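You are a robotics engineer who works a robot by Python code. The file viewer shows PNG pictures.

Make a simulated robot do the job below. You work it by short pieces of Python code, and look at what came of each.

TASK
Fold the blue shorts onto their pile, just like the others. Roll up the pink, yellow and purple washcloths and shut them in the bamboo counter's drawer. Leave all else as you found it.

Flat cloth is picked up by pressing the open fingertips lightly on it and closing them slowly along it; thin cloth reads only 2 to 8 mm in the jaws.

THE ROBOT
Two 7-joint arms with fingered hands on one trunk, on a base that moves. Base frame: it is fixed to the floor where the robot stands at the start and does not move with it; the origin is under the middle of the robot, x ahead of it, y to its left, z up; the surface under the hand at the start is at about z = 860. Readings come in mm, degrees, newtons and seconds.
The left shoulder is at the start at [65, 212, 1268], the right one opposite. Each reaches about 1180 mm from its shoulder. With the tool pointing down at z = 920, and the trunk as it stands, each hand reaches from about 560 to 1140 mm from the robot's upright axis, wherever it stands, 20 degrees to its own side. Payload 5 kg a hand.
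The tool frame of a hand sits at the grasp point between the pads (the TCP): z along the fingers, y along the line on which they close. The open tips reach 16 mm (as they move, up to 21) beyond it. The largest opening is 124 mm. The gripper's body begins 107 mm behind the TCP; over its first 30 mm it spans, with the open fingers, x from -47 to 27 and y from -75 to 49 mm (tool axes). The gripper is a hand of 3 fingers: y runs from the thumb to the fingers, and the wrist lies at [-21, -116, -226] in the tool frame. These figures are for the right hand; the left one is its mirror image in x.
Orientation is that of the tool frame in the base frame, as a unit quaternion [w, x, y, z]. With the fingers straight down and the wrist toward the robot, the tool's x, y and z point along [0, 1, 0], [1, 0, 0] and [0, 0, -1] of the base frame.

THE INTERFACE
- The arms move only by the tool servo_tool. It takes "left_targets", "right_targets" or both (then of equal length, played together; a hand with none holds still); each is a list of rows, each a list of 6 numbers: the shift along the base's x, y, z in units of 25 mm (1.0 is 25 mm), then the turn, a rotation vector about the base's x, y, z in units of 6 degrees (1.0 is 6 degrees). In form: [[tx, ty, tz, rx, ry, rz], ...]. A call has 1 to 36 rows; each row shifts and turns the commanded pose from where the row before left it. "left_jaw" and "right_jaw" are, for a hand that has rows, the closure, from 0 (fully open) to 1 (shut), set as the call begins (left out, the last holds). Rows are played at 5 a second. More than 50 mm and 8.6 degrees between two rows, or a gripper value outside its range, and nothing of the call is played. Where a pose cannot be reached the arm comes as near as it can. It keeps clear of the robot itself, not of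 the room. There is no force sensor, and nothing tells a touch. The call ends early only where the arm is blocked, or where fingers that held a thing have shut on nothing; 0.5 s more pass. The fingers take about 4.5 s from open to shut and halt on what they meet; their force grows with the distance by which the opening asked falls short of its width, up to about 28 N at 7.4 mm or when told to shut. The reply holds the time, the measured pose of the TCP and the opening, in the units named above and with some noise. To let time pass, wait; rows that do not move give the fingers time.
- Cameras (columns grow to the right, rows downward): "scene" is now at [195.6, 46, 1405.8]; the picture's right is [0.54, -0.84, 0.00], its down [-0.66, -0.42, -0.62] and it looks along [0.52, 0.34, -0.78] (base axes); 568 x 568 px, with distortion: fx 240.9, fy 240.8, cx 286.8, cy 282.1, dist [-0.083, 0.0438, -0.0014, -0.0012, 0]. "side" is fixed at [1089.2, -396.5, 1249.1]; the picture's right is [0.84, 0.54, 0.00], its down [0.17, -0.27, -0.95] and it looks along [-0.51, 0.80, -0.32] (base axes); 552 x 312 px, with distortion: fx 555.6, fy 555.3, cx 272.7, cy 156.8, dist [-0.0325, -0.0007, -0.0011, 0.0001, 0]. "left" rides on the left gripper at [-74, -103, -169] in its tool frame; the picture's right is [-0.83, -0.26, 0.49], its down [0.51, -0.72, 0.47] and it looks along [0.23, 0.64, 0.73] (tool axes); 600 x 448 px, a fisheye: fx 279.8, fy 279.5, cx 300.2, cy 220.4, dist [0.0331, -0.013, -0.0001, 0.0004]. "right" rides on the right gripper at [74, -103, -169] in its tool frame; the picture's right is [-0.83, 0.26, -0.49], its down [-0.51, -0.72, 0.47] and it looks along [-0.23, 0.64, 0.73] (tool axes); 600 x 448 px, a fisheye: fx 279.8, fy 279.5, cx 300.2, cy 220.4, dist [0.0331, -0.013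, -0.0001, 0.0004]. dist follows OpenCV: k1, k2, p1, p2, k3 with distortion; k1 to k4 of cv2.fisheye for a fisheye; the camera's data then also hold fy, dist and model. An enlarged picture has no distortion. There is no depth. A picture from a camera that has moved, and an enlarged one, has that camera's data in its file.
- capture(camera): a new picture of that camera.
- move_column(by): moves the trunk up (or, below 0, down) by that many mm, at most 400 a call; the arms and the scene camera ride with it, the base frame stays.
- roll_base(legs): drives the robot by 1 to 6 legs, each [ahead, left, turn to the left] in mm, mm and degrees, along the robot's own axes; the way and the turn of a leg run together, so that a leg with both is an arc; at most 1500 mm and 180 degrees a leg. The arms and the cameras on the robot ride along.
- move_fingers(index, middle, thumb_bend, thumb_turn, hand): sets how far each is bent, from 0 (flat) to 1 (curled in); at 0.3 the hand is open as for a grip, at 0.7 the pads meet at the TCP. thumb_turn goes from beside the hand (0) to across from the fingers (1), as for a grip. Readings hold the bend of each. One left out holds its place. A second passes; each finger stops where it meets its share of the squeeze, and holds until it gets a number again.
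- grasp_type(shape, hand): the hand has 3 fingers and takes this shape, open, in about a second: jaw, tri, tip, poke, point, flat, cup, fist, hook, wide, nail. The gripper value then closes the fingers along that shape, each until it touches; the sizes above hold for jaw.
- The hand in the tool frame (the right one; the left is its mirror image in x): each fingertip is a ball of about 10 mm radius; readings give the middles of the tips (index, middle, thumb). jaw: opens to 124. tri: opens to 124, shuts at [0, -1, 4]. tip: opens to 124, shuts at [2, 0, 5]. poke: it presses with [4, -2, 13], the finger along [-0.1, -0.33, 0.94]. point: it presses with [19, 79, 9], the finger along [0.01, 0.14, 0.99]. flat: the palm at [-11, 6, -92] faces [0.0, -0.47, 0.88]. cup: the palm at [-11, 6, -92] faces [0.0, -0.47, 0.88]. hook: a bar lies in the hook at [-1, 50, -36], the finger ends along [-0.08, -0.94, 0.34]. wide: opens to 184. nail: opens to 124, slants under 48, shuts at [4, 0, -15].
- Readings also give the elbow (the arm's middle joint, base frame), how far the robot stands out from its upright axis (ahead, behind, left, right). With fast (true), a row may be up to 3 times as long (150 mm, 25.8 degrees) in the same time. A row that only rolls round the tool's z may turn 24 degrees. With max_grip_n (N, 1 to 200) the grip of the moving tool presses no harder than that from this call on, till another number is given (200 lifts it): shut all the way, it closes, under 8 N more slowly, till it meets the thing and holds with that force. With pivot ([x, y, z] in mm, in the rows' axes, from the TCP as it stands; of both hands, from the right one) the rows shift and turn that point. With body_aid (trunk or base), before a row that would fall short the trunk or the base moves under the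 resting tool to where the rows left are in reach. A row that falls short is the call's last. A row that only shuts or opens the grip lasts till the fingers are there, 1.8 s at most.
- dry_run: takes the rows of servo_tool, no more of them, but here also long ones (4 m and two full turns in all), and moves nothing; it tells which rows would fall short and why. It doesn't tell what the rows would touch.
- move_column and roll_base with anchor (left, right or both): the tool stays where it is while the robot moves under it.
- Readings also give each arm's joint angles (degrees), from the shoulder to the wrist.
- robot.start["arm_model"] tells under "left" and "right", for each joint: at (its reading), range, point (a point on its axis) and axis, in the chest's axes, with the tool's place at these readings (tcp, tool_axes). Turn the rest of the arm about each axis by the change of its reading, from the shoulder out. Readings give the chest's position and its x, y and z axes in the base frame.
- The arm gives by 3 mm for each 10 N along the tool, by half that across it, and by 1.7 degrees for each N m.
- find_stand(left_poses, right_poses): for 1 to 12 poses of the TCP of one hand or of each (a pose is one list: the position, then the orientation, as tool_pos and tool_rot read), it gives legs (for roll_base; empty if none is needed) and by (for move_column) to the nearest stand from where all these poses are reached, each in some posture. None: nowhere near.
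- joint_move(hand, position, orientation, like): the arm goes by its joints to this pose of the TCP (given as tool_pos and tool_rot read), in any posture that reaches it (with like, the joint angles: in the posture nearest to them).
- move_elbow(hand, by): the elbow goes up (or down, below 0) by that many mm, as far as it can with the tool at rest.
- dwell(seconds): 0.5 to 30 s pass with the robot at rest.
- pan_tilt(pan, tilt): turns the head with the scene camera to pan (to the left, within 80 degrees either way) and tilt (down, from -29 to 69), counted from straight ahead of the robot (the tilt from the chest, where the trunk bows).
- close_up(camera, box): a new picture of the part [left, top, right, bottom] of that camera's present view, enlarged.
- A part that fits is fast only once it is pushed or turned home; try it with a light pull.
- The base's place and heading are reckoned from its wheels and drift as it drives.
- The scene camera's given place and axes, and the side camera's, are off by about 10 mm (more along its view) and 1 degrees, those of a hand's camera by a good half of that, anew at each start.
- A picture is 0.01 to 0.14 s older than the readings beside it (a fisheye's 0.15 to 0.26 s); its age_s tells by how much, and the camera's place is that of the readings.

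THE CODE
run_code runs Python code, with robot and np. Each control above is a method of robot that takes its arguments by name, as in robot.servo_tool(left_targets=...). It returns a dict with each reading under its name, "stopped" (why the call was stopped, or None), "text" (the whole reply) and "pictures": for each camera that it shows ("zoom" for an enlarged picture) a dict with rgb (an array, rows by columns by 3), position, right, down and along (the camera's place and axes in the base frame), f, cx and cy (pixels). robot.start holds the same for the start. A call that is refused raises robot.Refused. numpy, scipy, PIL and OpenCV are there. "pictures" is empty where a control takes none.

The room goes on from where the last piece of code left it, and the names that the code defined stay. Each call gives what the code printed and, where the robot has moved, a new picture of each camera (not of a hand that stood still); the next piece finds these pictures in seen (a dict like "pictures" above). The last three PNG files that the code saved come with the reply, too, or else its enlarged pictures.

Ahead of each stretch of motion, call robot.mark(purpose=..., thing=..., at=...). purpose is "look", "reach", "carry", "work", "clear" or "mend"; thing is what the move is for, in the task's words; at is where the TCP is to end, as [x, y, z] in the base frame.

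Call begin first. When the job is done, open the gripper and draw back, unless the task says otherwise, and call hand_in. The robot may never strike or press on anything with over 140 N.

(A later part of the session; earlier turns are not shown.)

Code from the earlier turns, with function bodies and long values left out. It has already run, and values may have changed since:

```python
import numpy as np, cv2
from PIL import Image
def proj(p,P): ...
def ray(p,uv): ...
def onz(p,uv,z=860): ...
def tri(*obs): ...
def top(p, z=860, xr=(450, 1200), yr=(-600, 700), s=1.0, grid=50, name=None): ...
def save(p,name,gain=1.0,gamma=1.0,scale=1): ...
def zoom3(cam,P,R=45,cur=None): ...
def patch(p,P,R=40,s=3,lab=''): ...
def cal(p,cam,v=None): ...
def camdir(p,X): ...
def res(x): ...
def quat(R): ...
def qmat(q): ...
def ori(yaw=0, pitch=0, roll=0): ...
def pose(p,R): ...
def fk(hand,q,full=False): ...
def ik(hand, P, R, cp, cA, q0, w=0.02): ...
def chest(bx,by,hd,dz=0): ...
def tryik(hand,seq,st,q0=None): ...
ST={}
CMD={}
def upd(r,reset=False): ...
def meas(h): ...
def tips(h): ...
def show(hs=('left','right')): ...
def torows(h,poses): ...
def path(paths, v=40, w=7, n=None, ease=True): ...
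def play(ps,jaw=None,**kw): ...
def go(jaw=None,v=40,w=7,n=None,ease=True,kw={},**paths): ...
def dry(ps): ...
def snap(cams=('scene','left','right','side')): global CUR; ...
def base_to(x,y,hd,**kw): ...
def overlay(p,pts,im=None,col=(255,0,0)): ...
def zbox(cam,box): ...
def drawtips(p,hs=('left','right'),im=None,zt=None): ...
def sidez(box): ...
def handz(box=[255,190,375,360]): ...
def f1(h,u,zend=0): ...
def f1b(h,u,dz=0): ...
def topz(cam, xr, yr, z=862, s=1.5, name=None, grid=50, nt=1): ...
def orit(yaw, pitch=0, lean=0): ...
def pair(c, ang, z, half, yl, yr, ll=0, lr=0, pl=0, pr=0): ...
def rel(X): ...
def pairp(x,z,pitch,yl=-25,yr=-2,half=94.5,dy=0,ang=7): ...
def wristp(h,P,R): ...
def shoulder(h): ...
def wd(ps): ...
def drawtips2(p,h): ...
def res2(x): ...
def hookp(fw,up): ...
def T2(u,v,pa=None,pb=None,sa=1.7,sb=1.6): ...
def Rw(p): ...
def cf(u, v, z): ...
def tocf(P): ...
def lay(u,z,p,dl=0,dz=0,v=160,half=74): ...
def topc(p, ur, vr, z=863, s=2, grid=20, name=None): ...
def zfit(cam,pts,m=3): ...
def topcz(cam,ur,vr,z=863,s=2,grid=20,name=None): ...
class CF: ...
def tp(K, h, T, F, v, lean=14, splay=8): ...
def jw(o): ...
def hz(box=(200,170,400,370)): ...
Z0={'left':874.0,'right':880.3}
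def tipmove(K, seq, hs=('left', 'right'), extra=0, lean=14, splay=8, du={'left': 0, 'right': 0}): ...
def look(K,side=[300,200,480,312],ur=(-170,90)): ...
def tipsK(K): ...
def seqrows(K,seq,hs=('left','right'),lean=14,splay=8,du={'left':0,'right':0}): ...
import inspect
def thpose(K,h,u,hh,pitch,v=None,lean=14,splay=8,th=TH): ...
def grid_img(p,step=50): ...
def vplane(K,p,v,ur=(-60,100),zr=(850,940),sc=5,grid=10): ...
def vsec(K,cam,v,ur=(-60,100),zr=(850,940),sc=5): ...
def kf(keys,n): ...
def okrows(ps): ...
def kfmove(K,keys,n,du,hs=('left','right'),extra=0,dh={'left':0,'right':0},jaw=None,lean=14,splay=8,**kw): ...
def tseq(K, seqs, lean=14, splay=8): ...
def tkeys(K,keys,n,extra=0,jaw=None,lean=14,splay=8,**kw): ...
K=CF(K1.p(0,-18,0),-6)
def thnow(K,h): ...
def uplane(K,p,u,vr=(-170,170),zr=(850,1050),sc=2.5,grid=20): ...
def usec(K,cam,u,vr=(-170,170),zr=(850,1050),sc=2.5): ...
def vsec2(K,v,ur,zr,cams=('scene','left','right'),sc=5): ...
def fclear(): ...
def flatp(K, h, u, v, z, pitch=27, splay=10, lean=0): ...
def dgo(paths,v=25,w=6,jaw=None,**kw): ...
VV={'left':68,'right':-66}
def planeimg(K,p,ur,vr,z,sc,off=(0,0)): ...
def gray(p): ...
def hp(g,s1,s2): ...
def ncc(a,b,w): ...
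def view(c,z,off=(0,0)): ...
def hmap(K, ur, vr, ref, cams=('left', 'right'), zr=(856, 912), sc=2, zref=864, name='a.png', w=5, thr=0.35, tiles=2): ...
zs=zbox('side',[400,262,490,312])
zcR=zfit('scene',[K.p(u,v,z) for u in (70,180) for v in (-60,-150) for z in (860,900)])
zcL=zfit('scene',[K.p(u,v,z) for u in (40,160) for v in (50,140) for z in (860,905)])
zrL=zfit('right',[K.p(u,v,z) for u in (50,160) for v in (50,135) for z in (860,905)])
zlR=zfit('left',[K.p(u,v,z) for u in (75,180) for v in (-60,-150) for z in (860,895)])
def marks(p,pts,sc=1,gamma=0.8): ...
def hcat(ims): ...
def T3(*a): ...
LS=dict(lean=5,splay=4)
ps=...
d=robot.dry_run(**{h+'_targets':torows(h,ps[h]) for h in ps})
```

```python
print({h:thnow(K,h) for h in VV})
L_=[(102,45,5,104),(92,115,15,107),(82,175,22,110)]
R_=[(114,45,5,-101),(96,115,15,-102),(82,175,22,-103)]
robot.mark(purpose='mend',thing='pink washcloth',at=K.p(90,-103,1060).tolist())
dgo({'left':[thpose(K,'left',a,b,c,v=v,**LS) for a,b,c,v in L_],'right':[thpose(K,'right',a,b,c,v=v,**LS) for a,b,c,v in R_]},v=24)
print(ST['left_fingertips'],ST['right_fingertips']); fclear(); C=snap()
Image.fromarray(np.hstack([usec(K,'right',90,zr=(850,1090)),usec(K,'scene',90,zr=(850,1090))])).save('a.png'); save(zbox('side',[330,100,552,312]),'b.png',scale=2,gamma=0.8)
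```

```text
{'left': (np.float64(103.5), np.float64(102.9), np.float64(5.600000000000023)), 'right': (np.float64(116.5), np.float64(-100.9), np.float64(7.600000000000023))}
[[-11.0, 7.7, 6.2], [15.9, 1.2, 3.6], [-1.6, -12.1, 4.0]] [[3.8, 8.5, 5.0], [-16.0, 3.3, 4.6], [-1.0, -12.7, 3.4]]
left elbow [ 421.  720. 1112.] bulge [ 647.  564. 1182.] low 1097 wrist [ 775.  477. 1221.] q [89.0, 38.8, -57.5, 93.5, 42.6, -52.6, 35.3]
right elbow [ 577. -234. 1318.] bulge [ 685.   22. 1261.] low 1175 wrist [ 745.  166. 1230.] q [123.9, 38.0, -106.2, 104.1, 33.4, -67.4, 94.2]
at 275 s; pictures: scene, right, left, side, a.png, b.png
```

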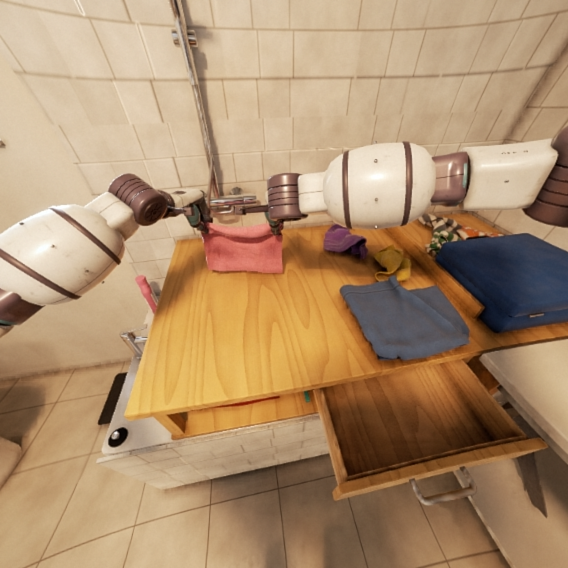

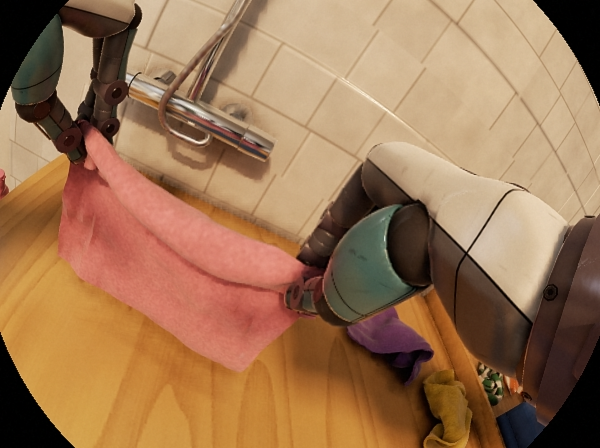

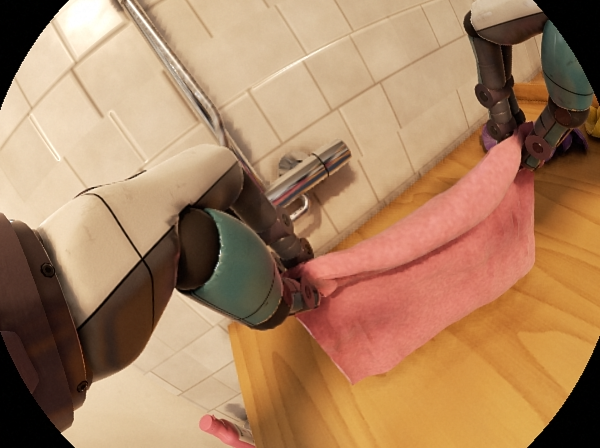

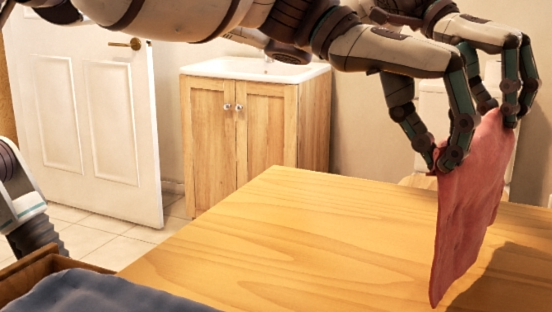

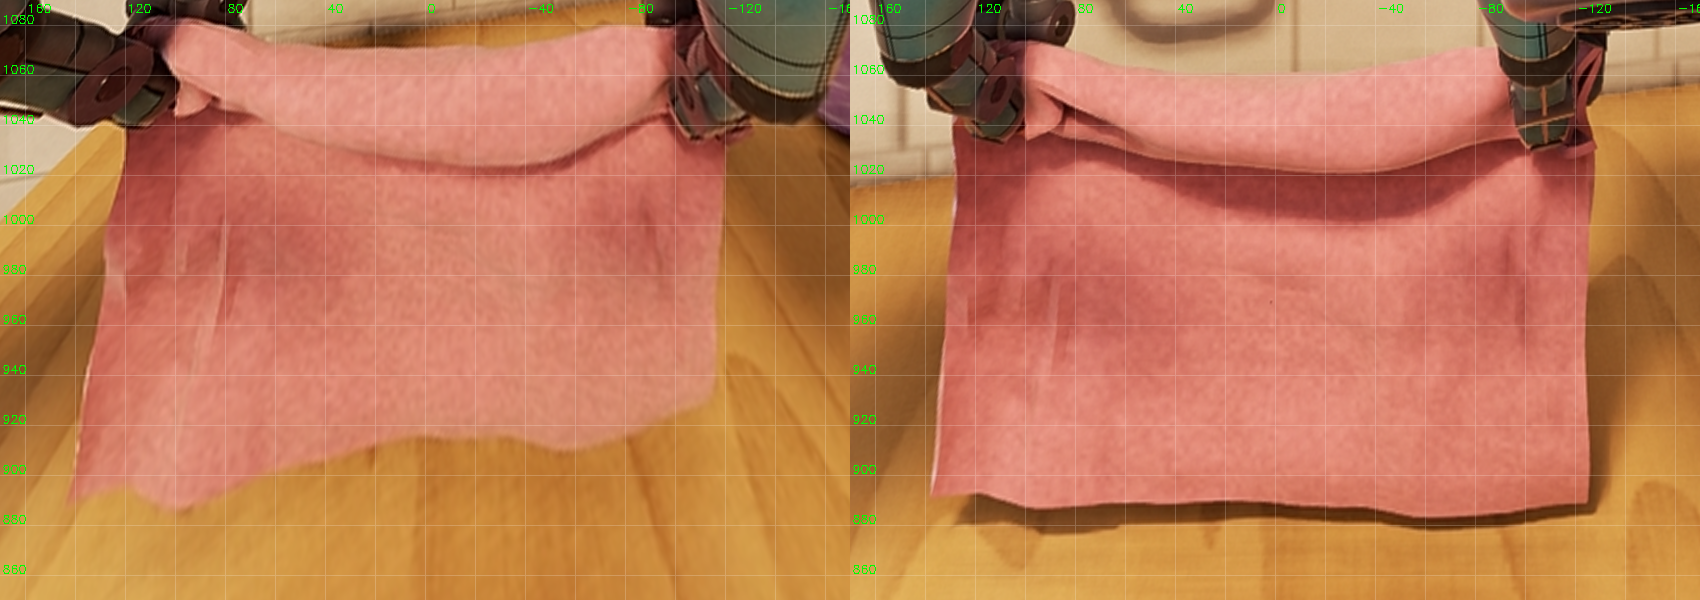

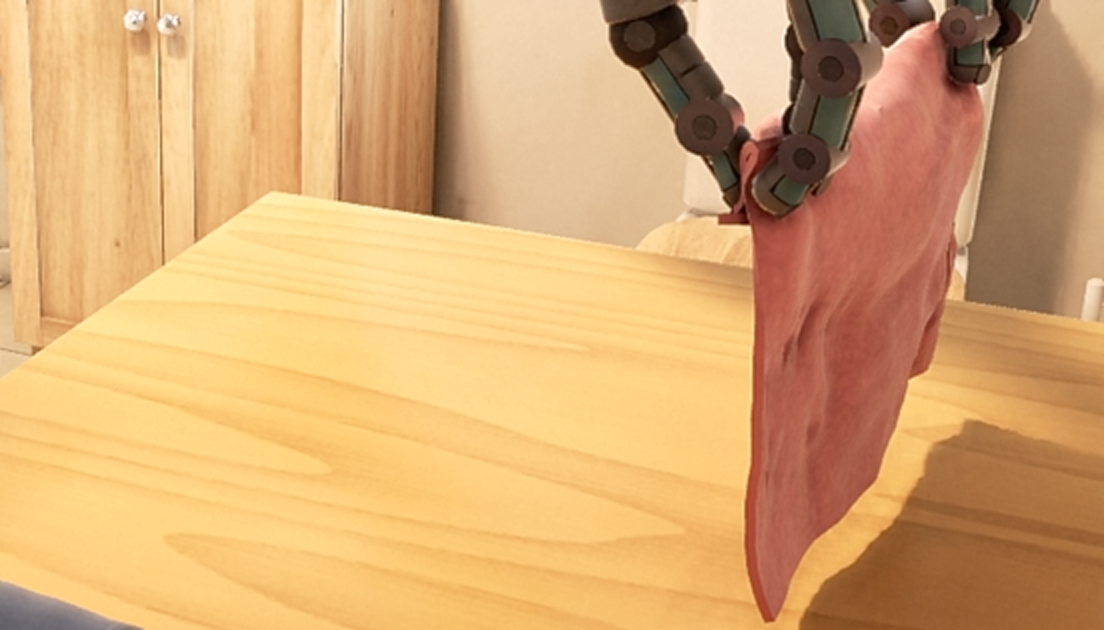

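```python
W=[(20,192,20),(-90,192,18),(-88,160,16),(-50,118,14),(0,72,14),(48,38,18),(66,27,22)]
robot.mark(purpose='work',thing='pink washcloth',at=K.p(75,-105,912).tolist())
dgo({'left':[thpose(K,'left',a,b,c,v=110+min(i,3)*0.7,**LS) for i,(a,b,c) in enumerate(W)],'right':[thpose(K,'right',a,b,c,v=-103-min(i,3)*0.7,**LS) for i,(a,b,c) in enumerate(W)]},v=26)
tipsK(K); fclear(); look(K,side=[300,190,520,312],ur=(-130,130))
```

```text
left err [ 0.6   0.11 -0.27] open 0.0 tips [[86.2, 99.7, 34.0], [81.8, 127.1, 32.4], [68.0, 110.6, 28.0]]
right err [ 2.89 -3.34 -0.27] open 0.0 tips [[89.8, -102.7, 34.9], [86.8, -122.8, 32.4], [70.1, -109.2, 28.2]]
left elbow [ 385.  717. 1049.] bulge [ 624.  566. 1065.] low 980 wrist [ 759.  481. 1074.] q [78.2, 39.0, -59.7, 91.4, 32.7, -42.1, 38.8]
right elbow [ 586. -220. 1244.] bulge [ 678.   27. 1140.] low 1042 wrist [ 729.  166. 1081.] q [113.2, 36.1, -111.1, 102.0, 19.4, -65.5, 104.2]
at 280 s; pictures: scene, right, left, side, a.png, b.png, c.png
```

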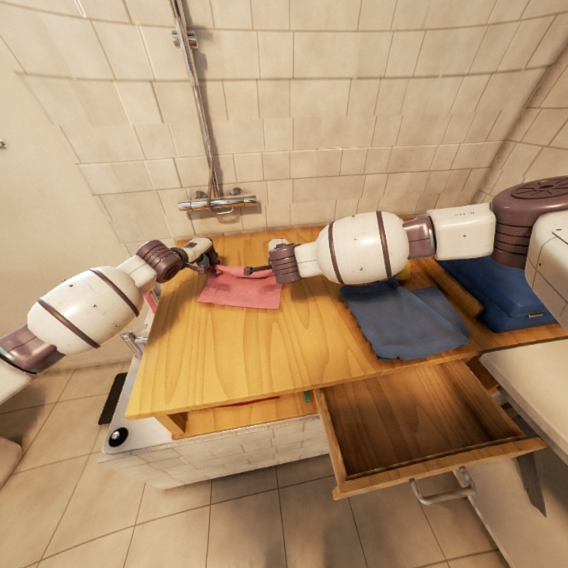

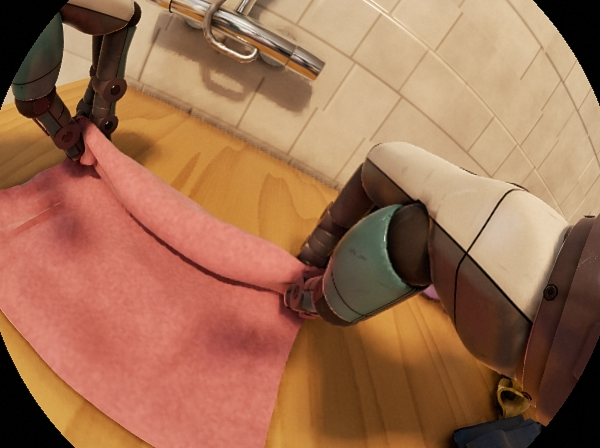

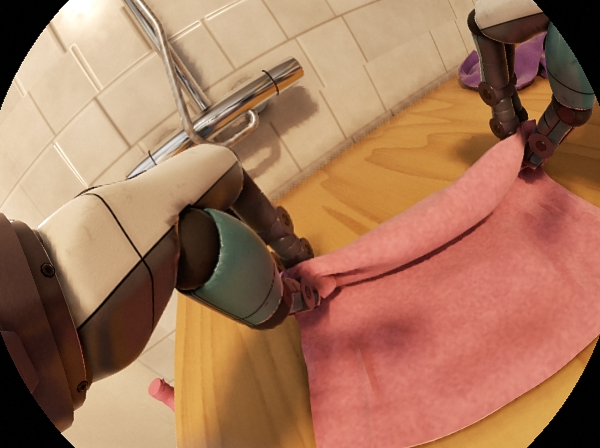

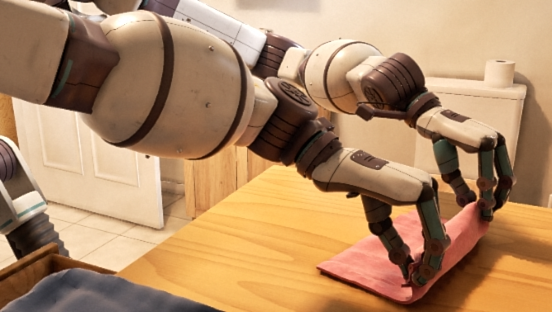

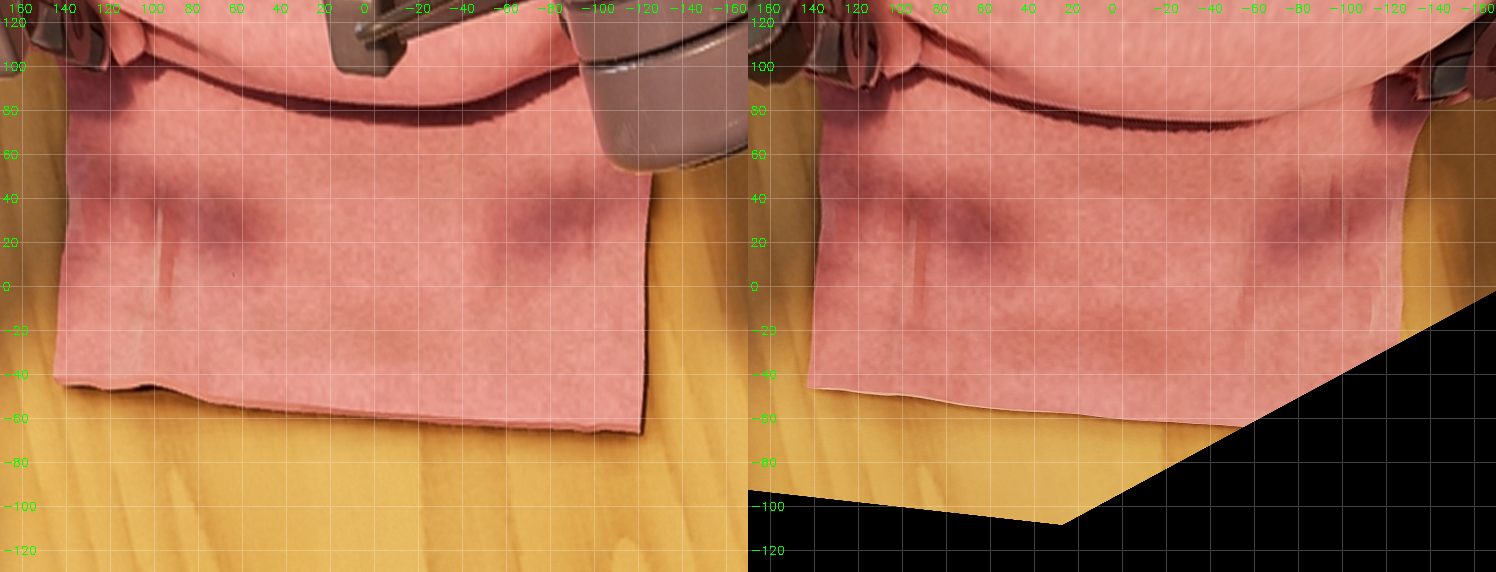

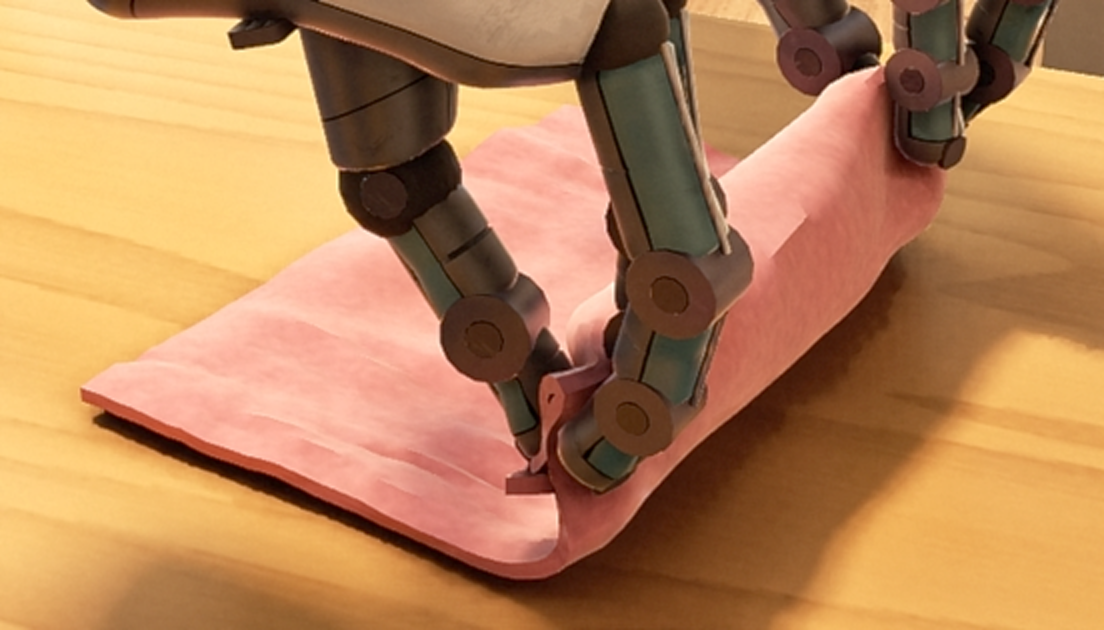

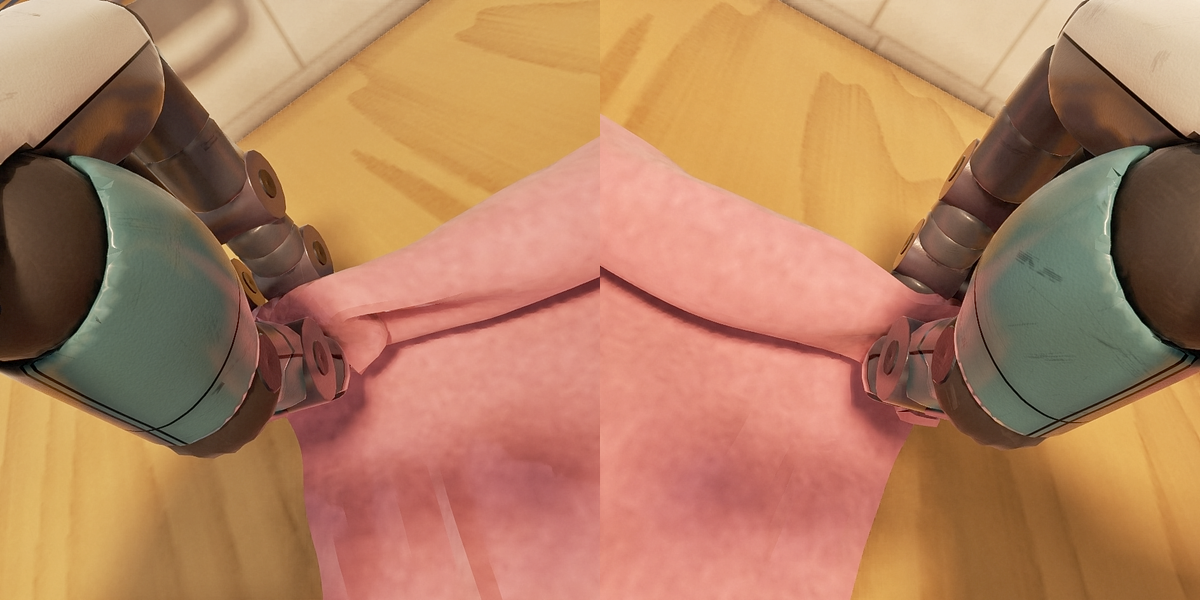

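```python
Image.fromarray(np.vstack([vsec2(K,0,(20,120),(855,935),cams=('scene','left','right'),sc=4.5),vsec2(K,0,(20,120),(855,935),cams=('side','left','right'),sc=4.5)])).save('b.png')
prof=hmap(K,(-40,120),(-90,90),(-30,30,-30,30),zr=(856,932))
for v in (40,0,-40): print(v,prof(v))
```

```text
offset [10.5  3. ] ncc 0.6675239
Traceback (most recent call last):
  File "code133", line 3, in <module>
    prof=hmap(K,(-40,120),(-90,90),(-30,30,-30,30),zr=(856,932))
  File "code126", line 28, in hmap
    for u in range(int(np.ceil(ur[0]/20)*20),ur[1],20): y=int((ur[1]-u)*s); col[y,::4]=255; cv2.putText(col,str(u),(2,y-2),0,0.45,(255,255,255),1)
                                                                            ~~~^^^^^^^
IndexError: index 640 is out of bounds for axis 0 with size 640
at 280 s; pictures: b.png
```

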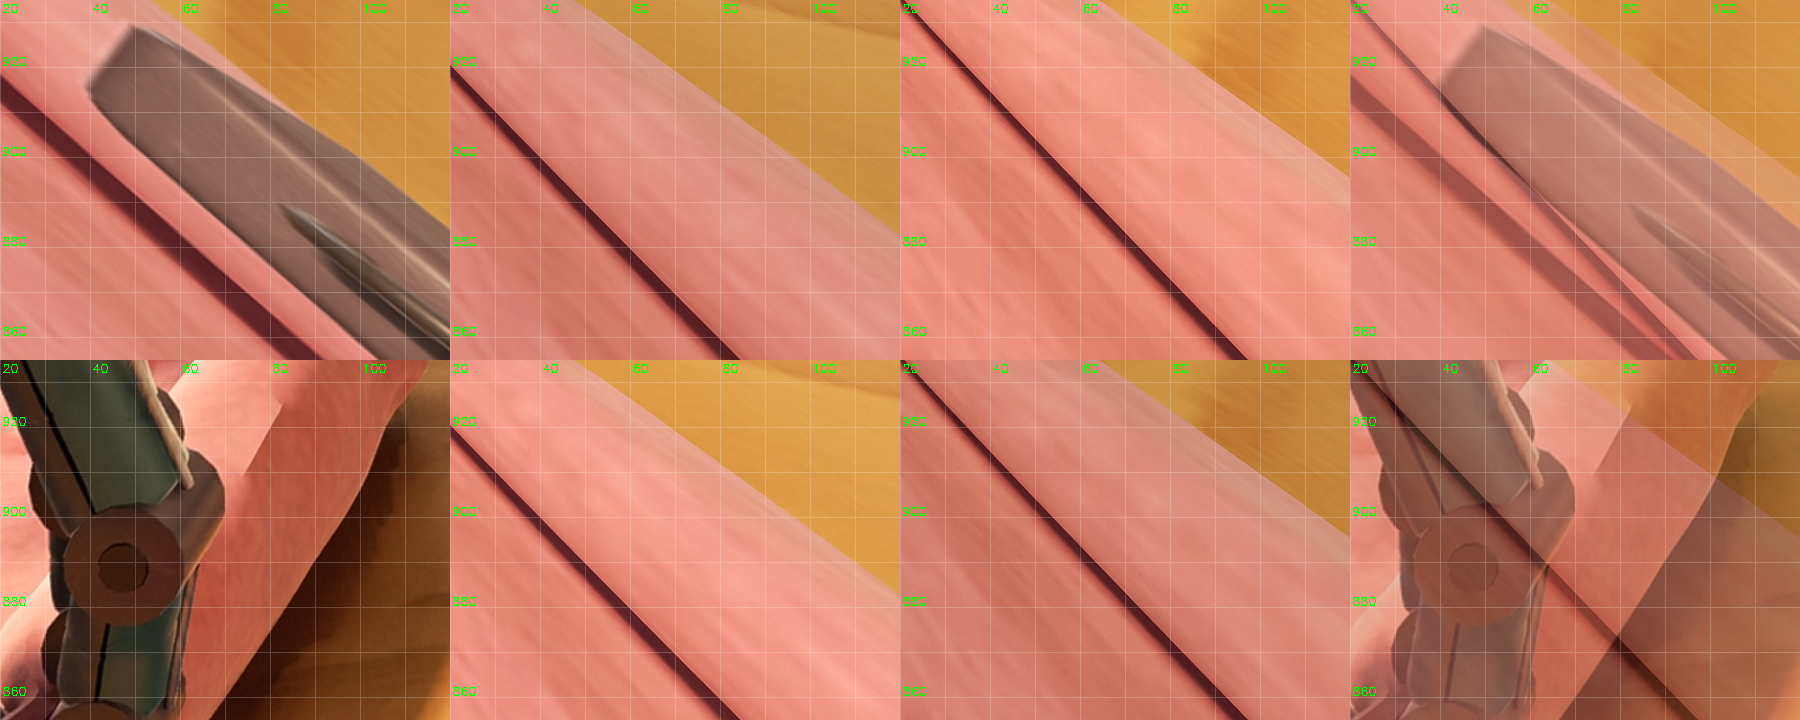

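```python
src=inspect.getsource(hmap).replace("y=int((ur[1]-u)*s); col","y=min(int((ur[1]-u)*s),col.shape[0]-1); col"); exec(src)
prof=hmap(K,(-30,110),(-90,90),(-20,30,-30,30),zr=(856,932))
for v in (40,0,-40): print(v,prof(v,3)[16:])
```

```text
offset [10.5  3. ] ncc 0.6074763
40 [(21, 6), (24, 6), (27, 6), (30, 6), (33, 6), (36, 6), (39, 6), (42, 6), (45, 6), (48, 6), (51, 6), (54, 6), (57, 7), (60, 7), (63, 7), (66, 7), (69, 34), (72, 72), (75, 8), (78, 5), (81, 12), (84, -2), (87, -4), (90, -4), (93, -1), (96, -3), (99, -4), (102, 64), (105, 13), (108, 18)]
0 [(21, 4), (24, 4), (27, 3), (30, 4), (33, 5), (36, 6), (39, 6), (42, 61), (45, 60), (48, 66), (51, 66), (54, 5), (57, 18), (60, 16), (63, 13), (66, 10), (69, 5), (72, 46), (75, 45), (78, 45), (81, 44), (84, 43), (87, 3), (90, -2), (93, 7), (96, 6), (99, 54), (102, 57), (105, 54), (108, 18)]
-40 [(21, 6), (24, 6), (27, 6), (30, 6), (33, 6), (36, 6), (39, 5), (42, 5), (45, 5), (48, 4), (51, 4), (54, 24), (57, 22), (60, 19), (63, 13), (66, 10), (69, 4), (72, 2), (75, -1), (78, -4), (81, -4), (84, 11), (87, 34), (90, 34), (93, 21), (96, 32), (99, 30), (102, 30), (105, 30), (108, 29)]
at 280 s; pictures: a.png
```

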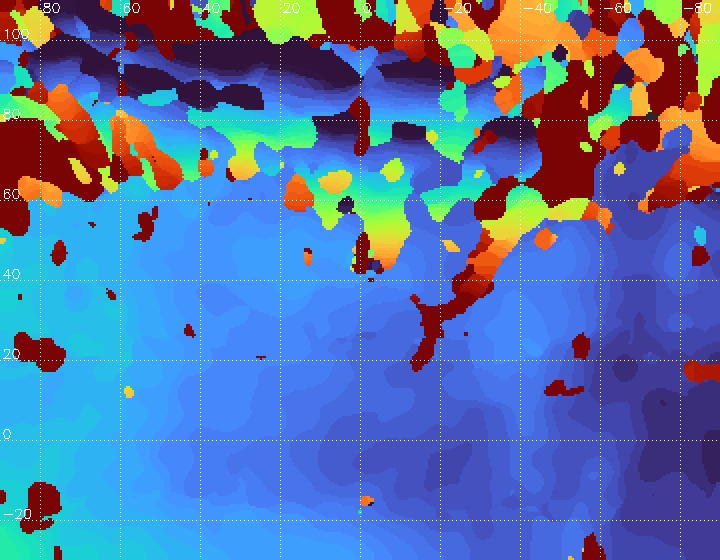

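```python
robot.mark(purpose='work',thing='pink washcloth',at=K.p(52,-106,893).tolist())
r=upd(robot.move_elbow(hand='left',by=130)); fclear()
W=[(72,24,38,2),(68,15,50,4),(56,5,50,4),(44,2,50,3)]
dgo({'left':[thpose(K,'left',a,b,c,v=112+d,**LS) for a,b,c,d in W],'right':[thpose(K,'right',a-3,b+1,c,v=-105-d,**LS) for a,b,c,d in W]},v=8,w=6)
tipsK(K); fclear(); look(K,side=[300,190,520,312],ur=(-130,130))
```

```text
left elbow [ 420.  746. 1179.] bulge [ 636.  576. 1111.] low 1022 wrist [ 758.  481. 1072.] q [101.8, 43.1, -94.6, 91.6, 28.0, -32.2, 67.0]
right elbow [ 586. -221. 1243.] bulge [ 678.   27. 1140.] low 1042 wrist [ 729.  166. 1082.] q [113.5, 36.2, -111.0, 102.2, 19.5, -65.7, 104.1]
left err [ 0.41  0.32 -1.03] open 0.0 tips [[60.0, 102.5, 17.2], [55.2, 130.2, 13.1], [45.7, 113.3, 3.2]]
right err [ 2.98 -3.47  1.07] open 0.0 tips [[59.1, -105.8, 20.9], [60.1, -125.6, 18.0], [45.9, -111.7, 5.6]]
left elbow [310. 735. 994.] bulge [545. 580. 962.] low 877 wrist [677. 493. 944.] q [65.0, 43.1, -59.8, 96.0, -36.9, -24.7, 93.9]
right elbow [ 584. -207. 1175.] bulge [ 622.   36. 1033.] low 926 wrist [643. 173. 954.] q [104.6, 34.0, -117.2, 105.8, -18.6, -85.1, 118.4]
at 284 s; pictures: scene, right, left, side, a.png, b.png, c.png
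```

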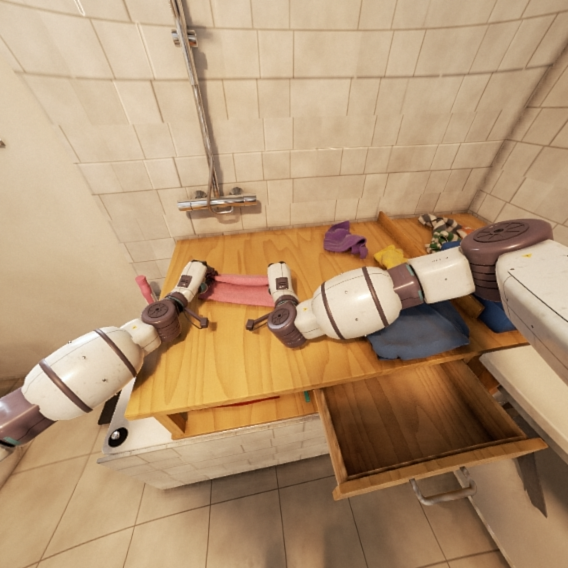

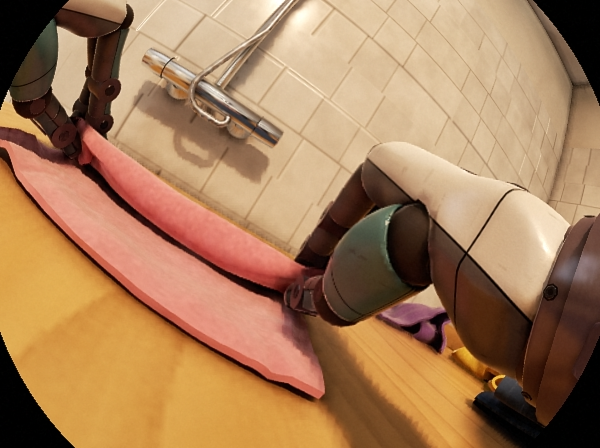

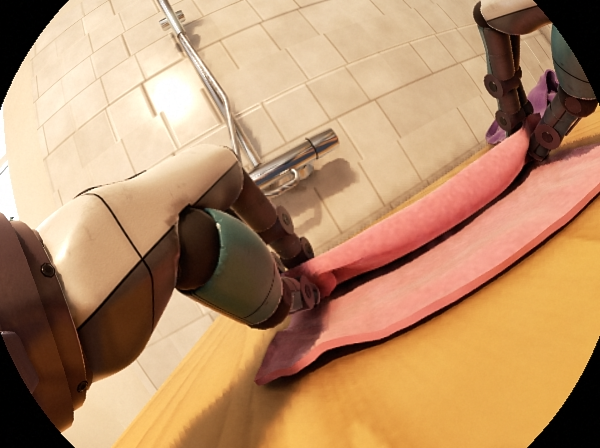

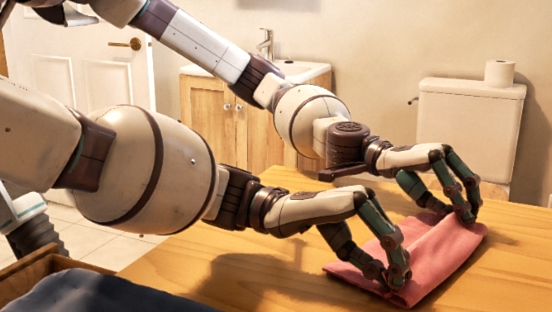

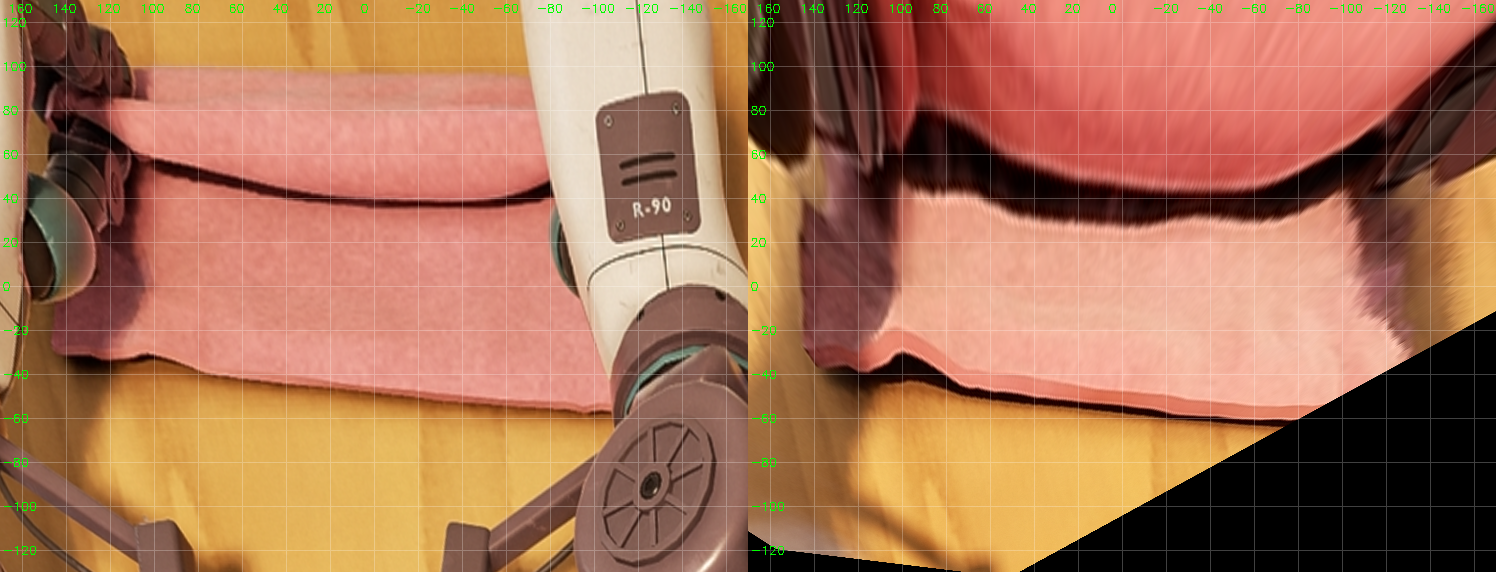

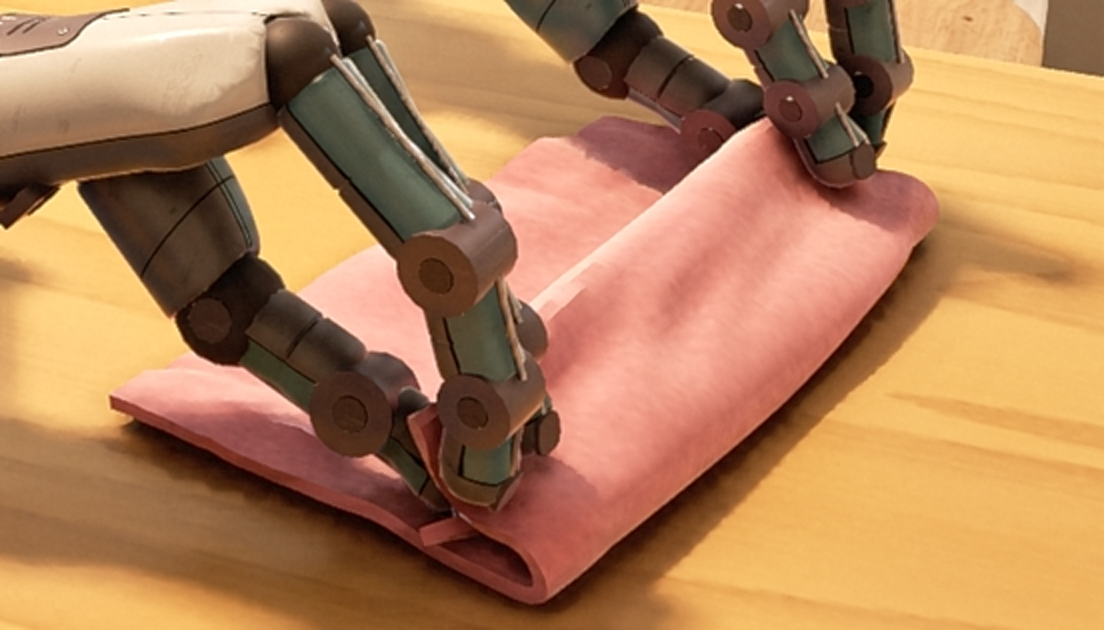

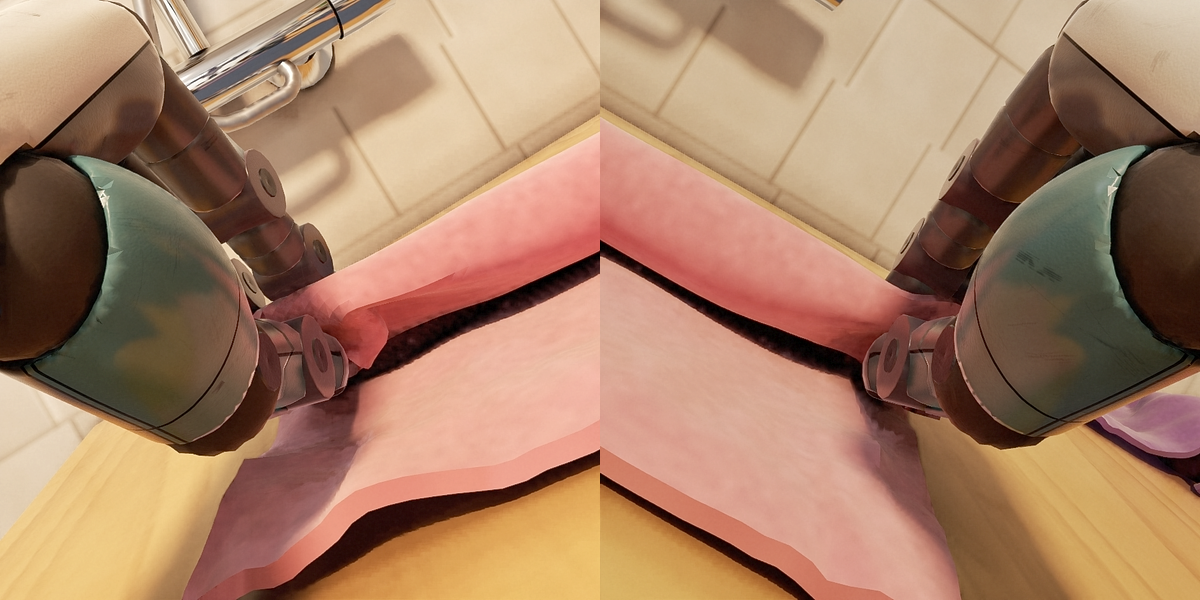

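```python
W=[(50,6,49,3),(60,6,48,3),(65,2,48,3)]
dgo({'left':[thpose(K,'left',a+2,b,c,v=112+d,**LS) for a,b,c,d in W],'right':[thpose(K,'right',a-5,b,c,v=-105-d,**LS) for a,b,c,d in W]},v=7,w=6)
tipsK(K); fclear(); look(K,side=[330,200,510,312],ur=(-110,150))
```

```text
left err [-0.34 -0.72 -1.34] open 0.0 tips [[83.0, 101.4, 16.4], [77.9, 129.1, 12.4], [68.1, 112.1, 2.9]]
right err [ 2.81 -3.63  0.06] open 0.0 tips [[78.6, -106.0, 18.3], [79.4, -125.8, 15.5], [64.8, -111.9, 3.5]]
left elbow [ 333.  728. 1006.] bulge [569. 575. 971.] low 886 wrist [702. 489. 952.] q [69.0, 41.8, -62.6, 92.7, -31.1, -24.1, 91.0]
right elbow [ 585. -206. 1180.] bulge [ 636.   35. 1039.] low 932 wrist [664. 171. 960.] q [105.2, 33.9, -116.6, 103.5, -16.1, -81.5, 118.1]
at 286 s; pictures: scene, right, left, side, a.png, b.png, c.png
```

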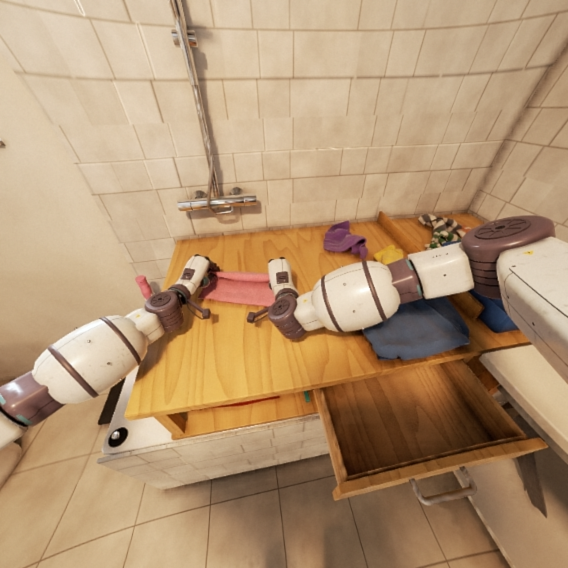

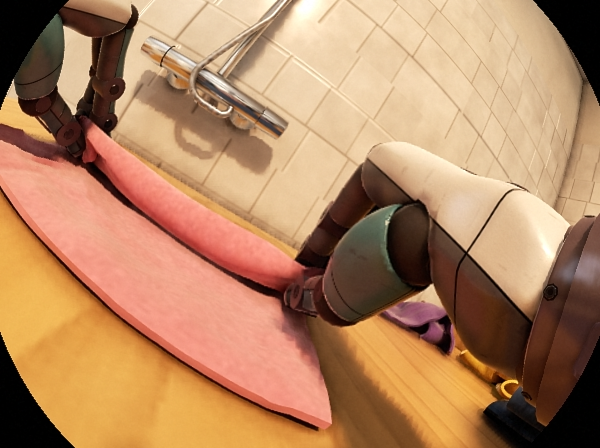

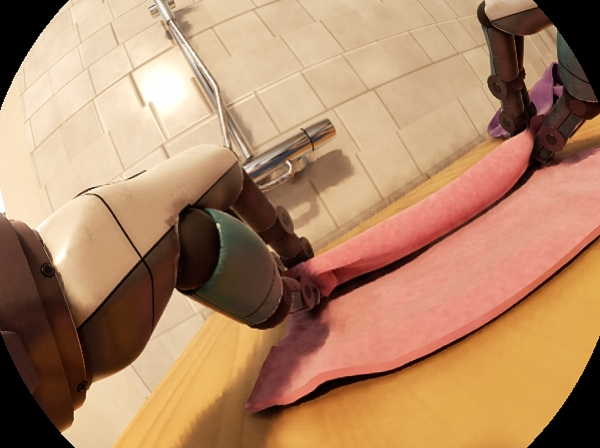

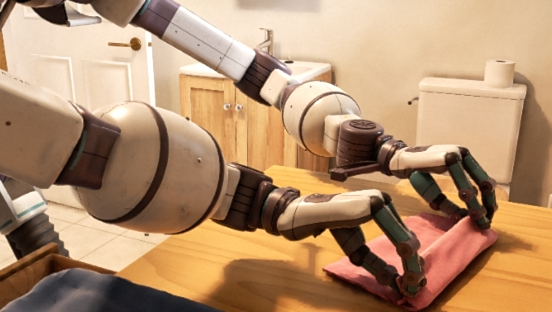

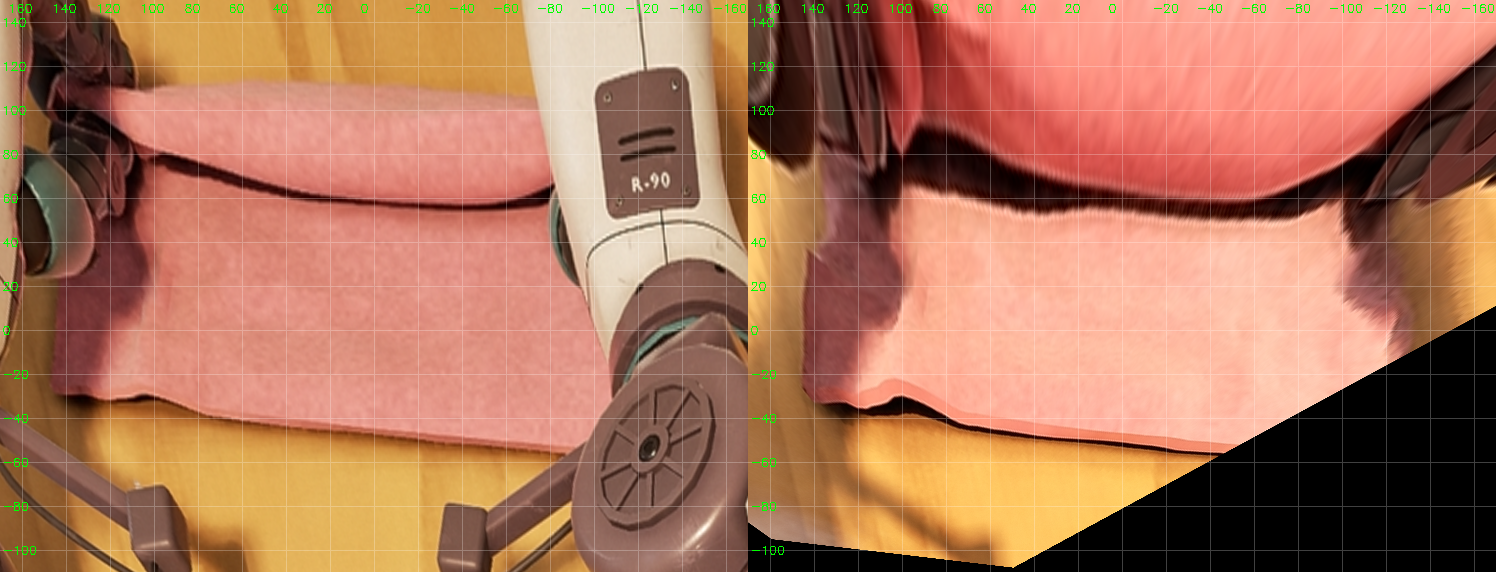

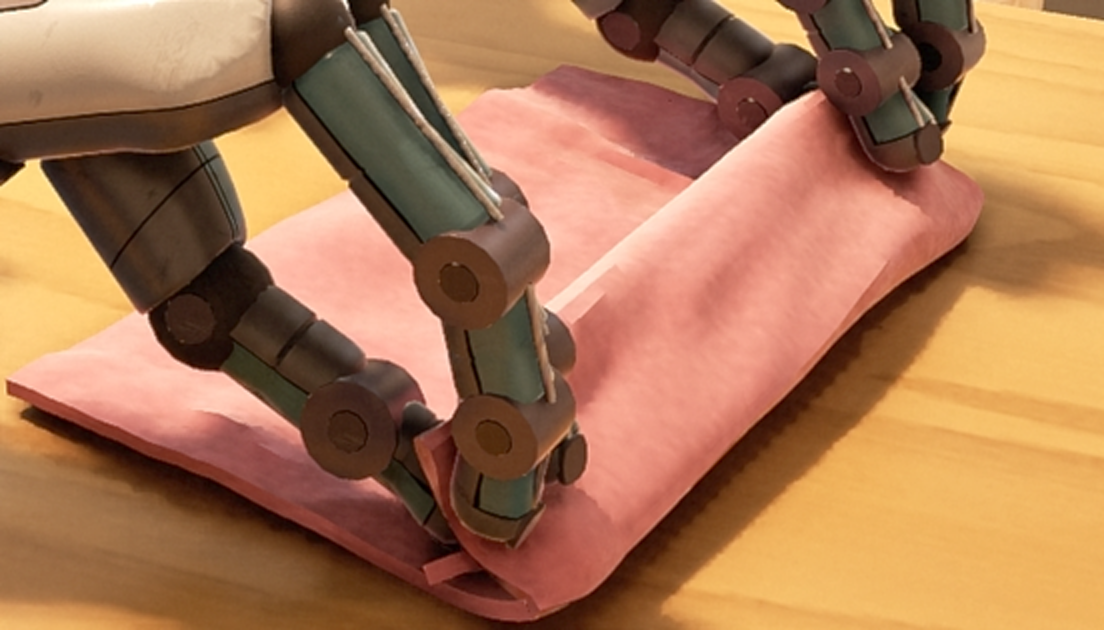

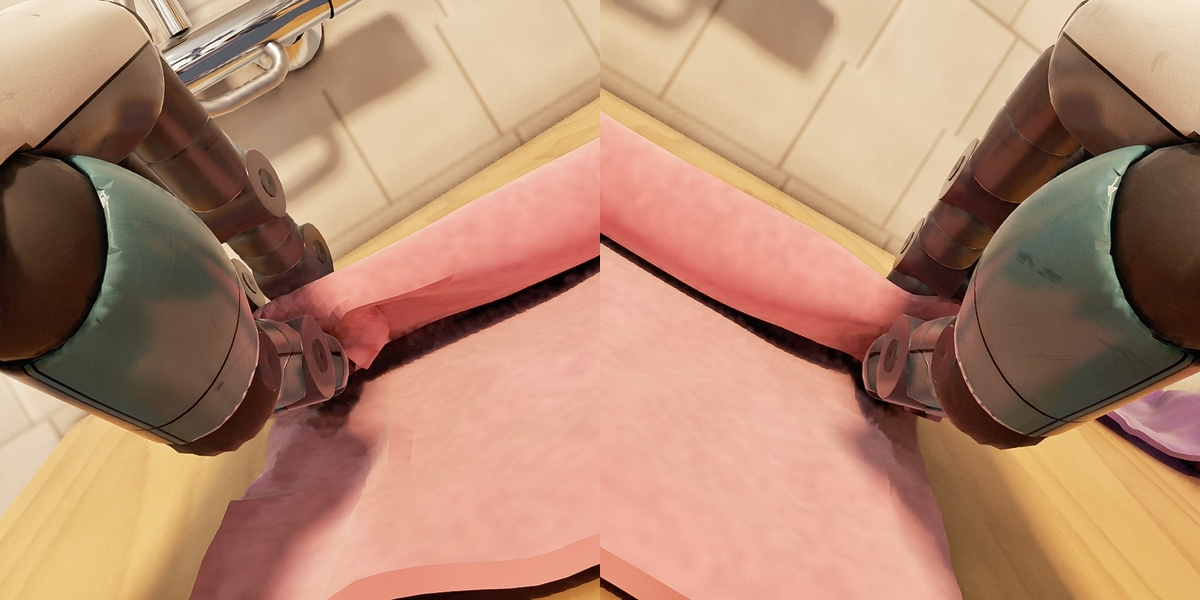

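```python
robot.mark(purpose='work',thing='pink washcloth',at=K.p(58,-108,892).tolist())
play({h:[(CMD[h][0]+[0,0,z],CMD[h][1]) for z in (1,2,2.5,2.5)] for h in VV},jaw={h:jw(12) for h in VV})
tipsK(K)
r=tkeys(K,{'left':[(64,3,87,27,114),(54,3,83,19,114),(46,5,79,11,115),(43,8,76,7,116)],'right':[(58,3,81,27,-107),(48,3,77,19,-107),(40,5,73,11,-108),(37,8,70,7,-109)]},8,extra=2,jaw={},**LS)
tipsK(K); fclear(); look(K,side=[330,200,510,312],ur=(-110,150))
```

```text
left err [ 0.16 -0.32 -1.14] open 12.9 tips [[86.0, 104.4, 25.0], [89.2, 128.5, 24.8], [64.3, 115.1, 2.1]]
right err [ 2.91 -3.83 -0.44] open 12.5 tips [[82.4, -101.1, 25.8], [85.5, -125.2, 26.6], [61.5, -111.8, 4.5]]
left err [ 0.52 -0.26 -0.87] open 12.9 tips [[74.8, 107.5, 5.9], [77.2, 130.4, 3.8], [43.7, 117.1, 8.0]]
right err [ 2.17 -4.27  0.33] open 6.8 tips [[70.0, -102.9, 7.6], [71.7, -127.9, 5.2], [43.9, -114.2, 8.7]]
left elbow [ 467.  706. 1245.] bulge [ 695.  561. 1159.] low 1065 wrist [ 823.  480. 1110.] q [113.4, 36.3, -107.3, 80.9, 73.3, -39.0, 40.0]
right elbow [ 589. -215. 1263.] bulge [ 716.   21. 1171.] low 1076 wrist [ 787.  155. 1119.] q [116.1, 35.4, -109.7, 94.9, 52.4, -58.5, 86.6]
at 290 s; pictures: scene, right, left, side, a.png, b.png, c.png
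```

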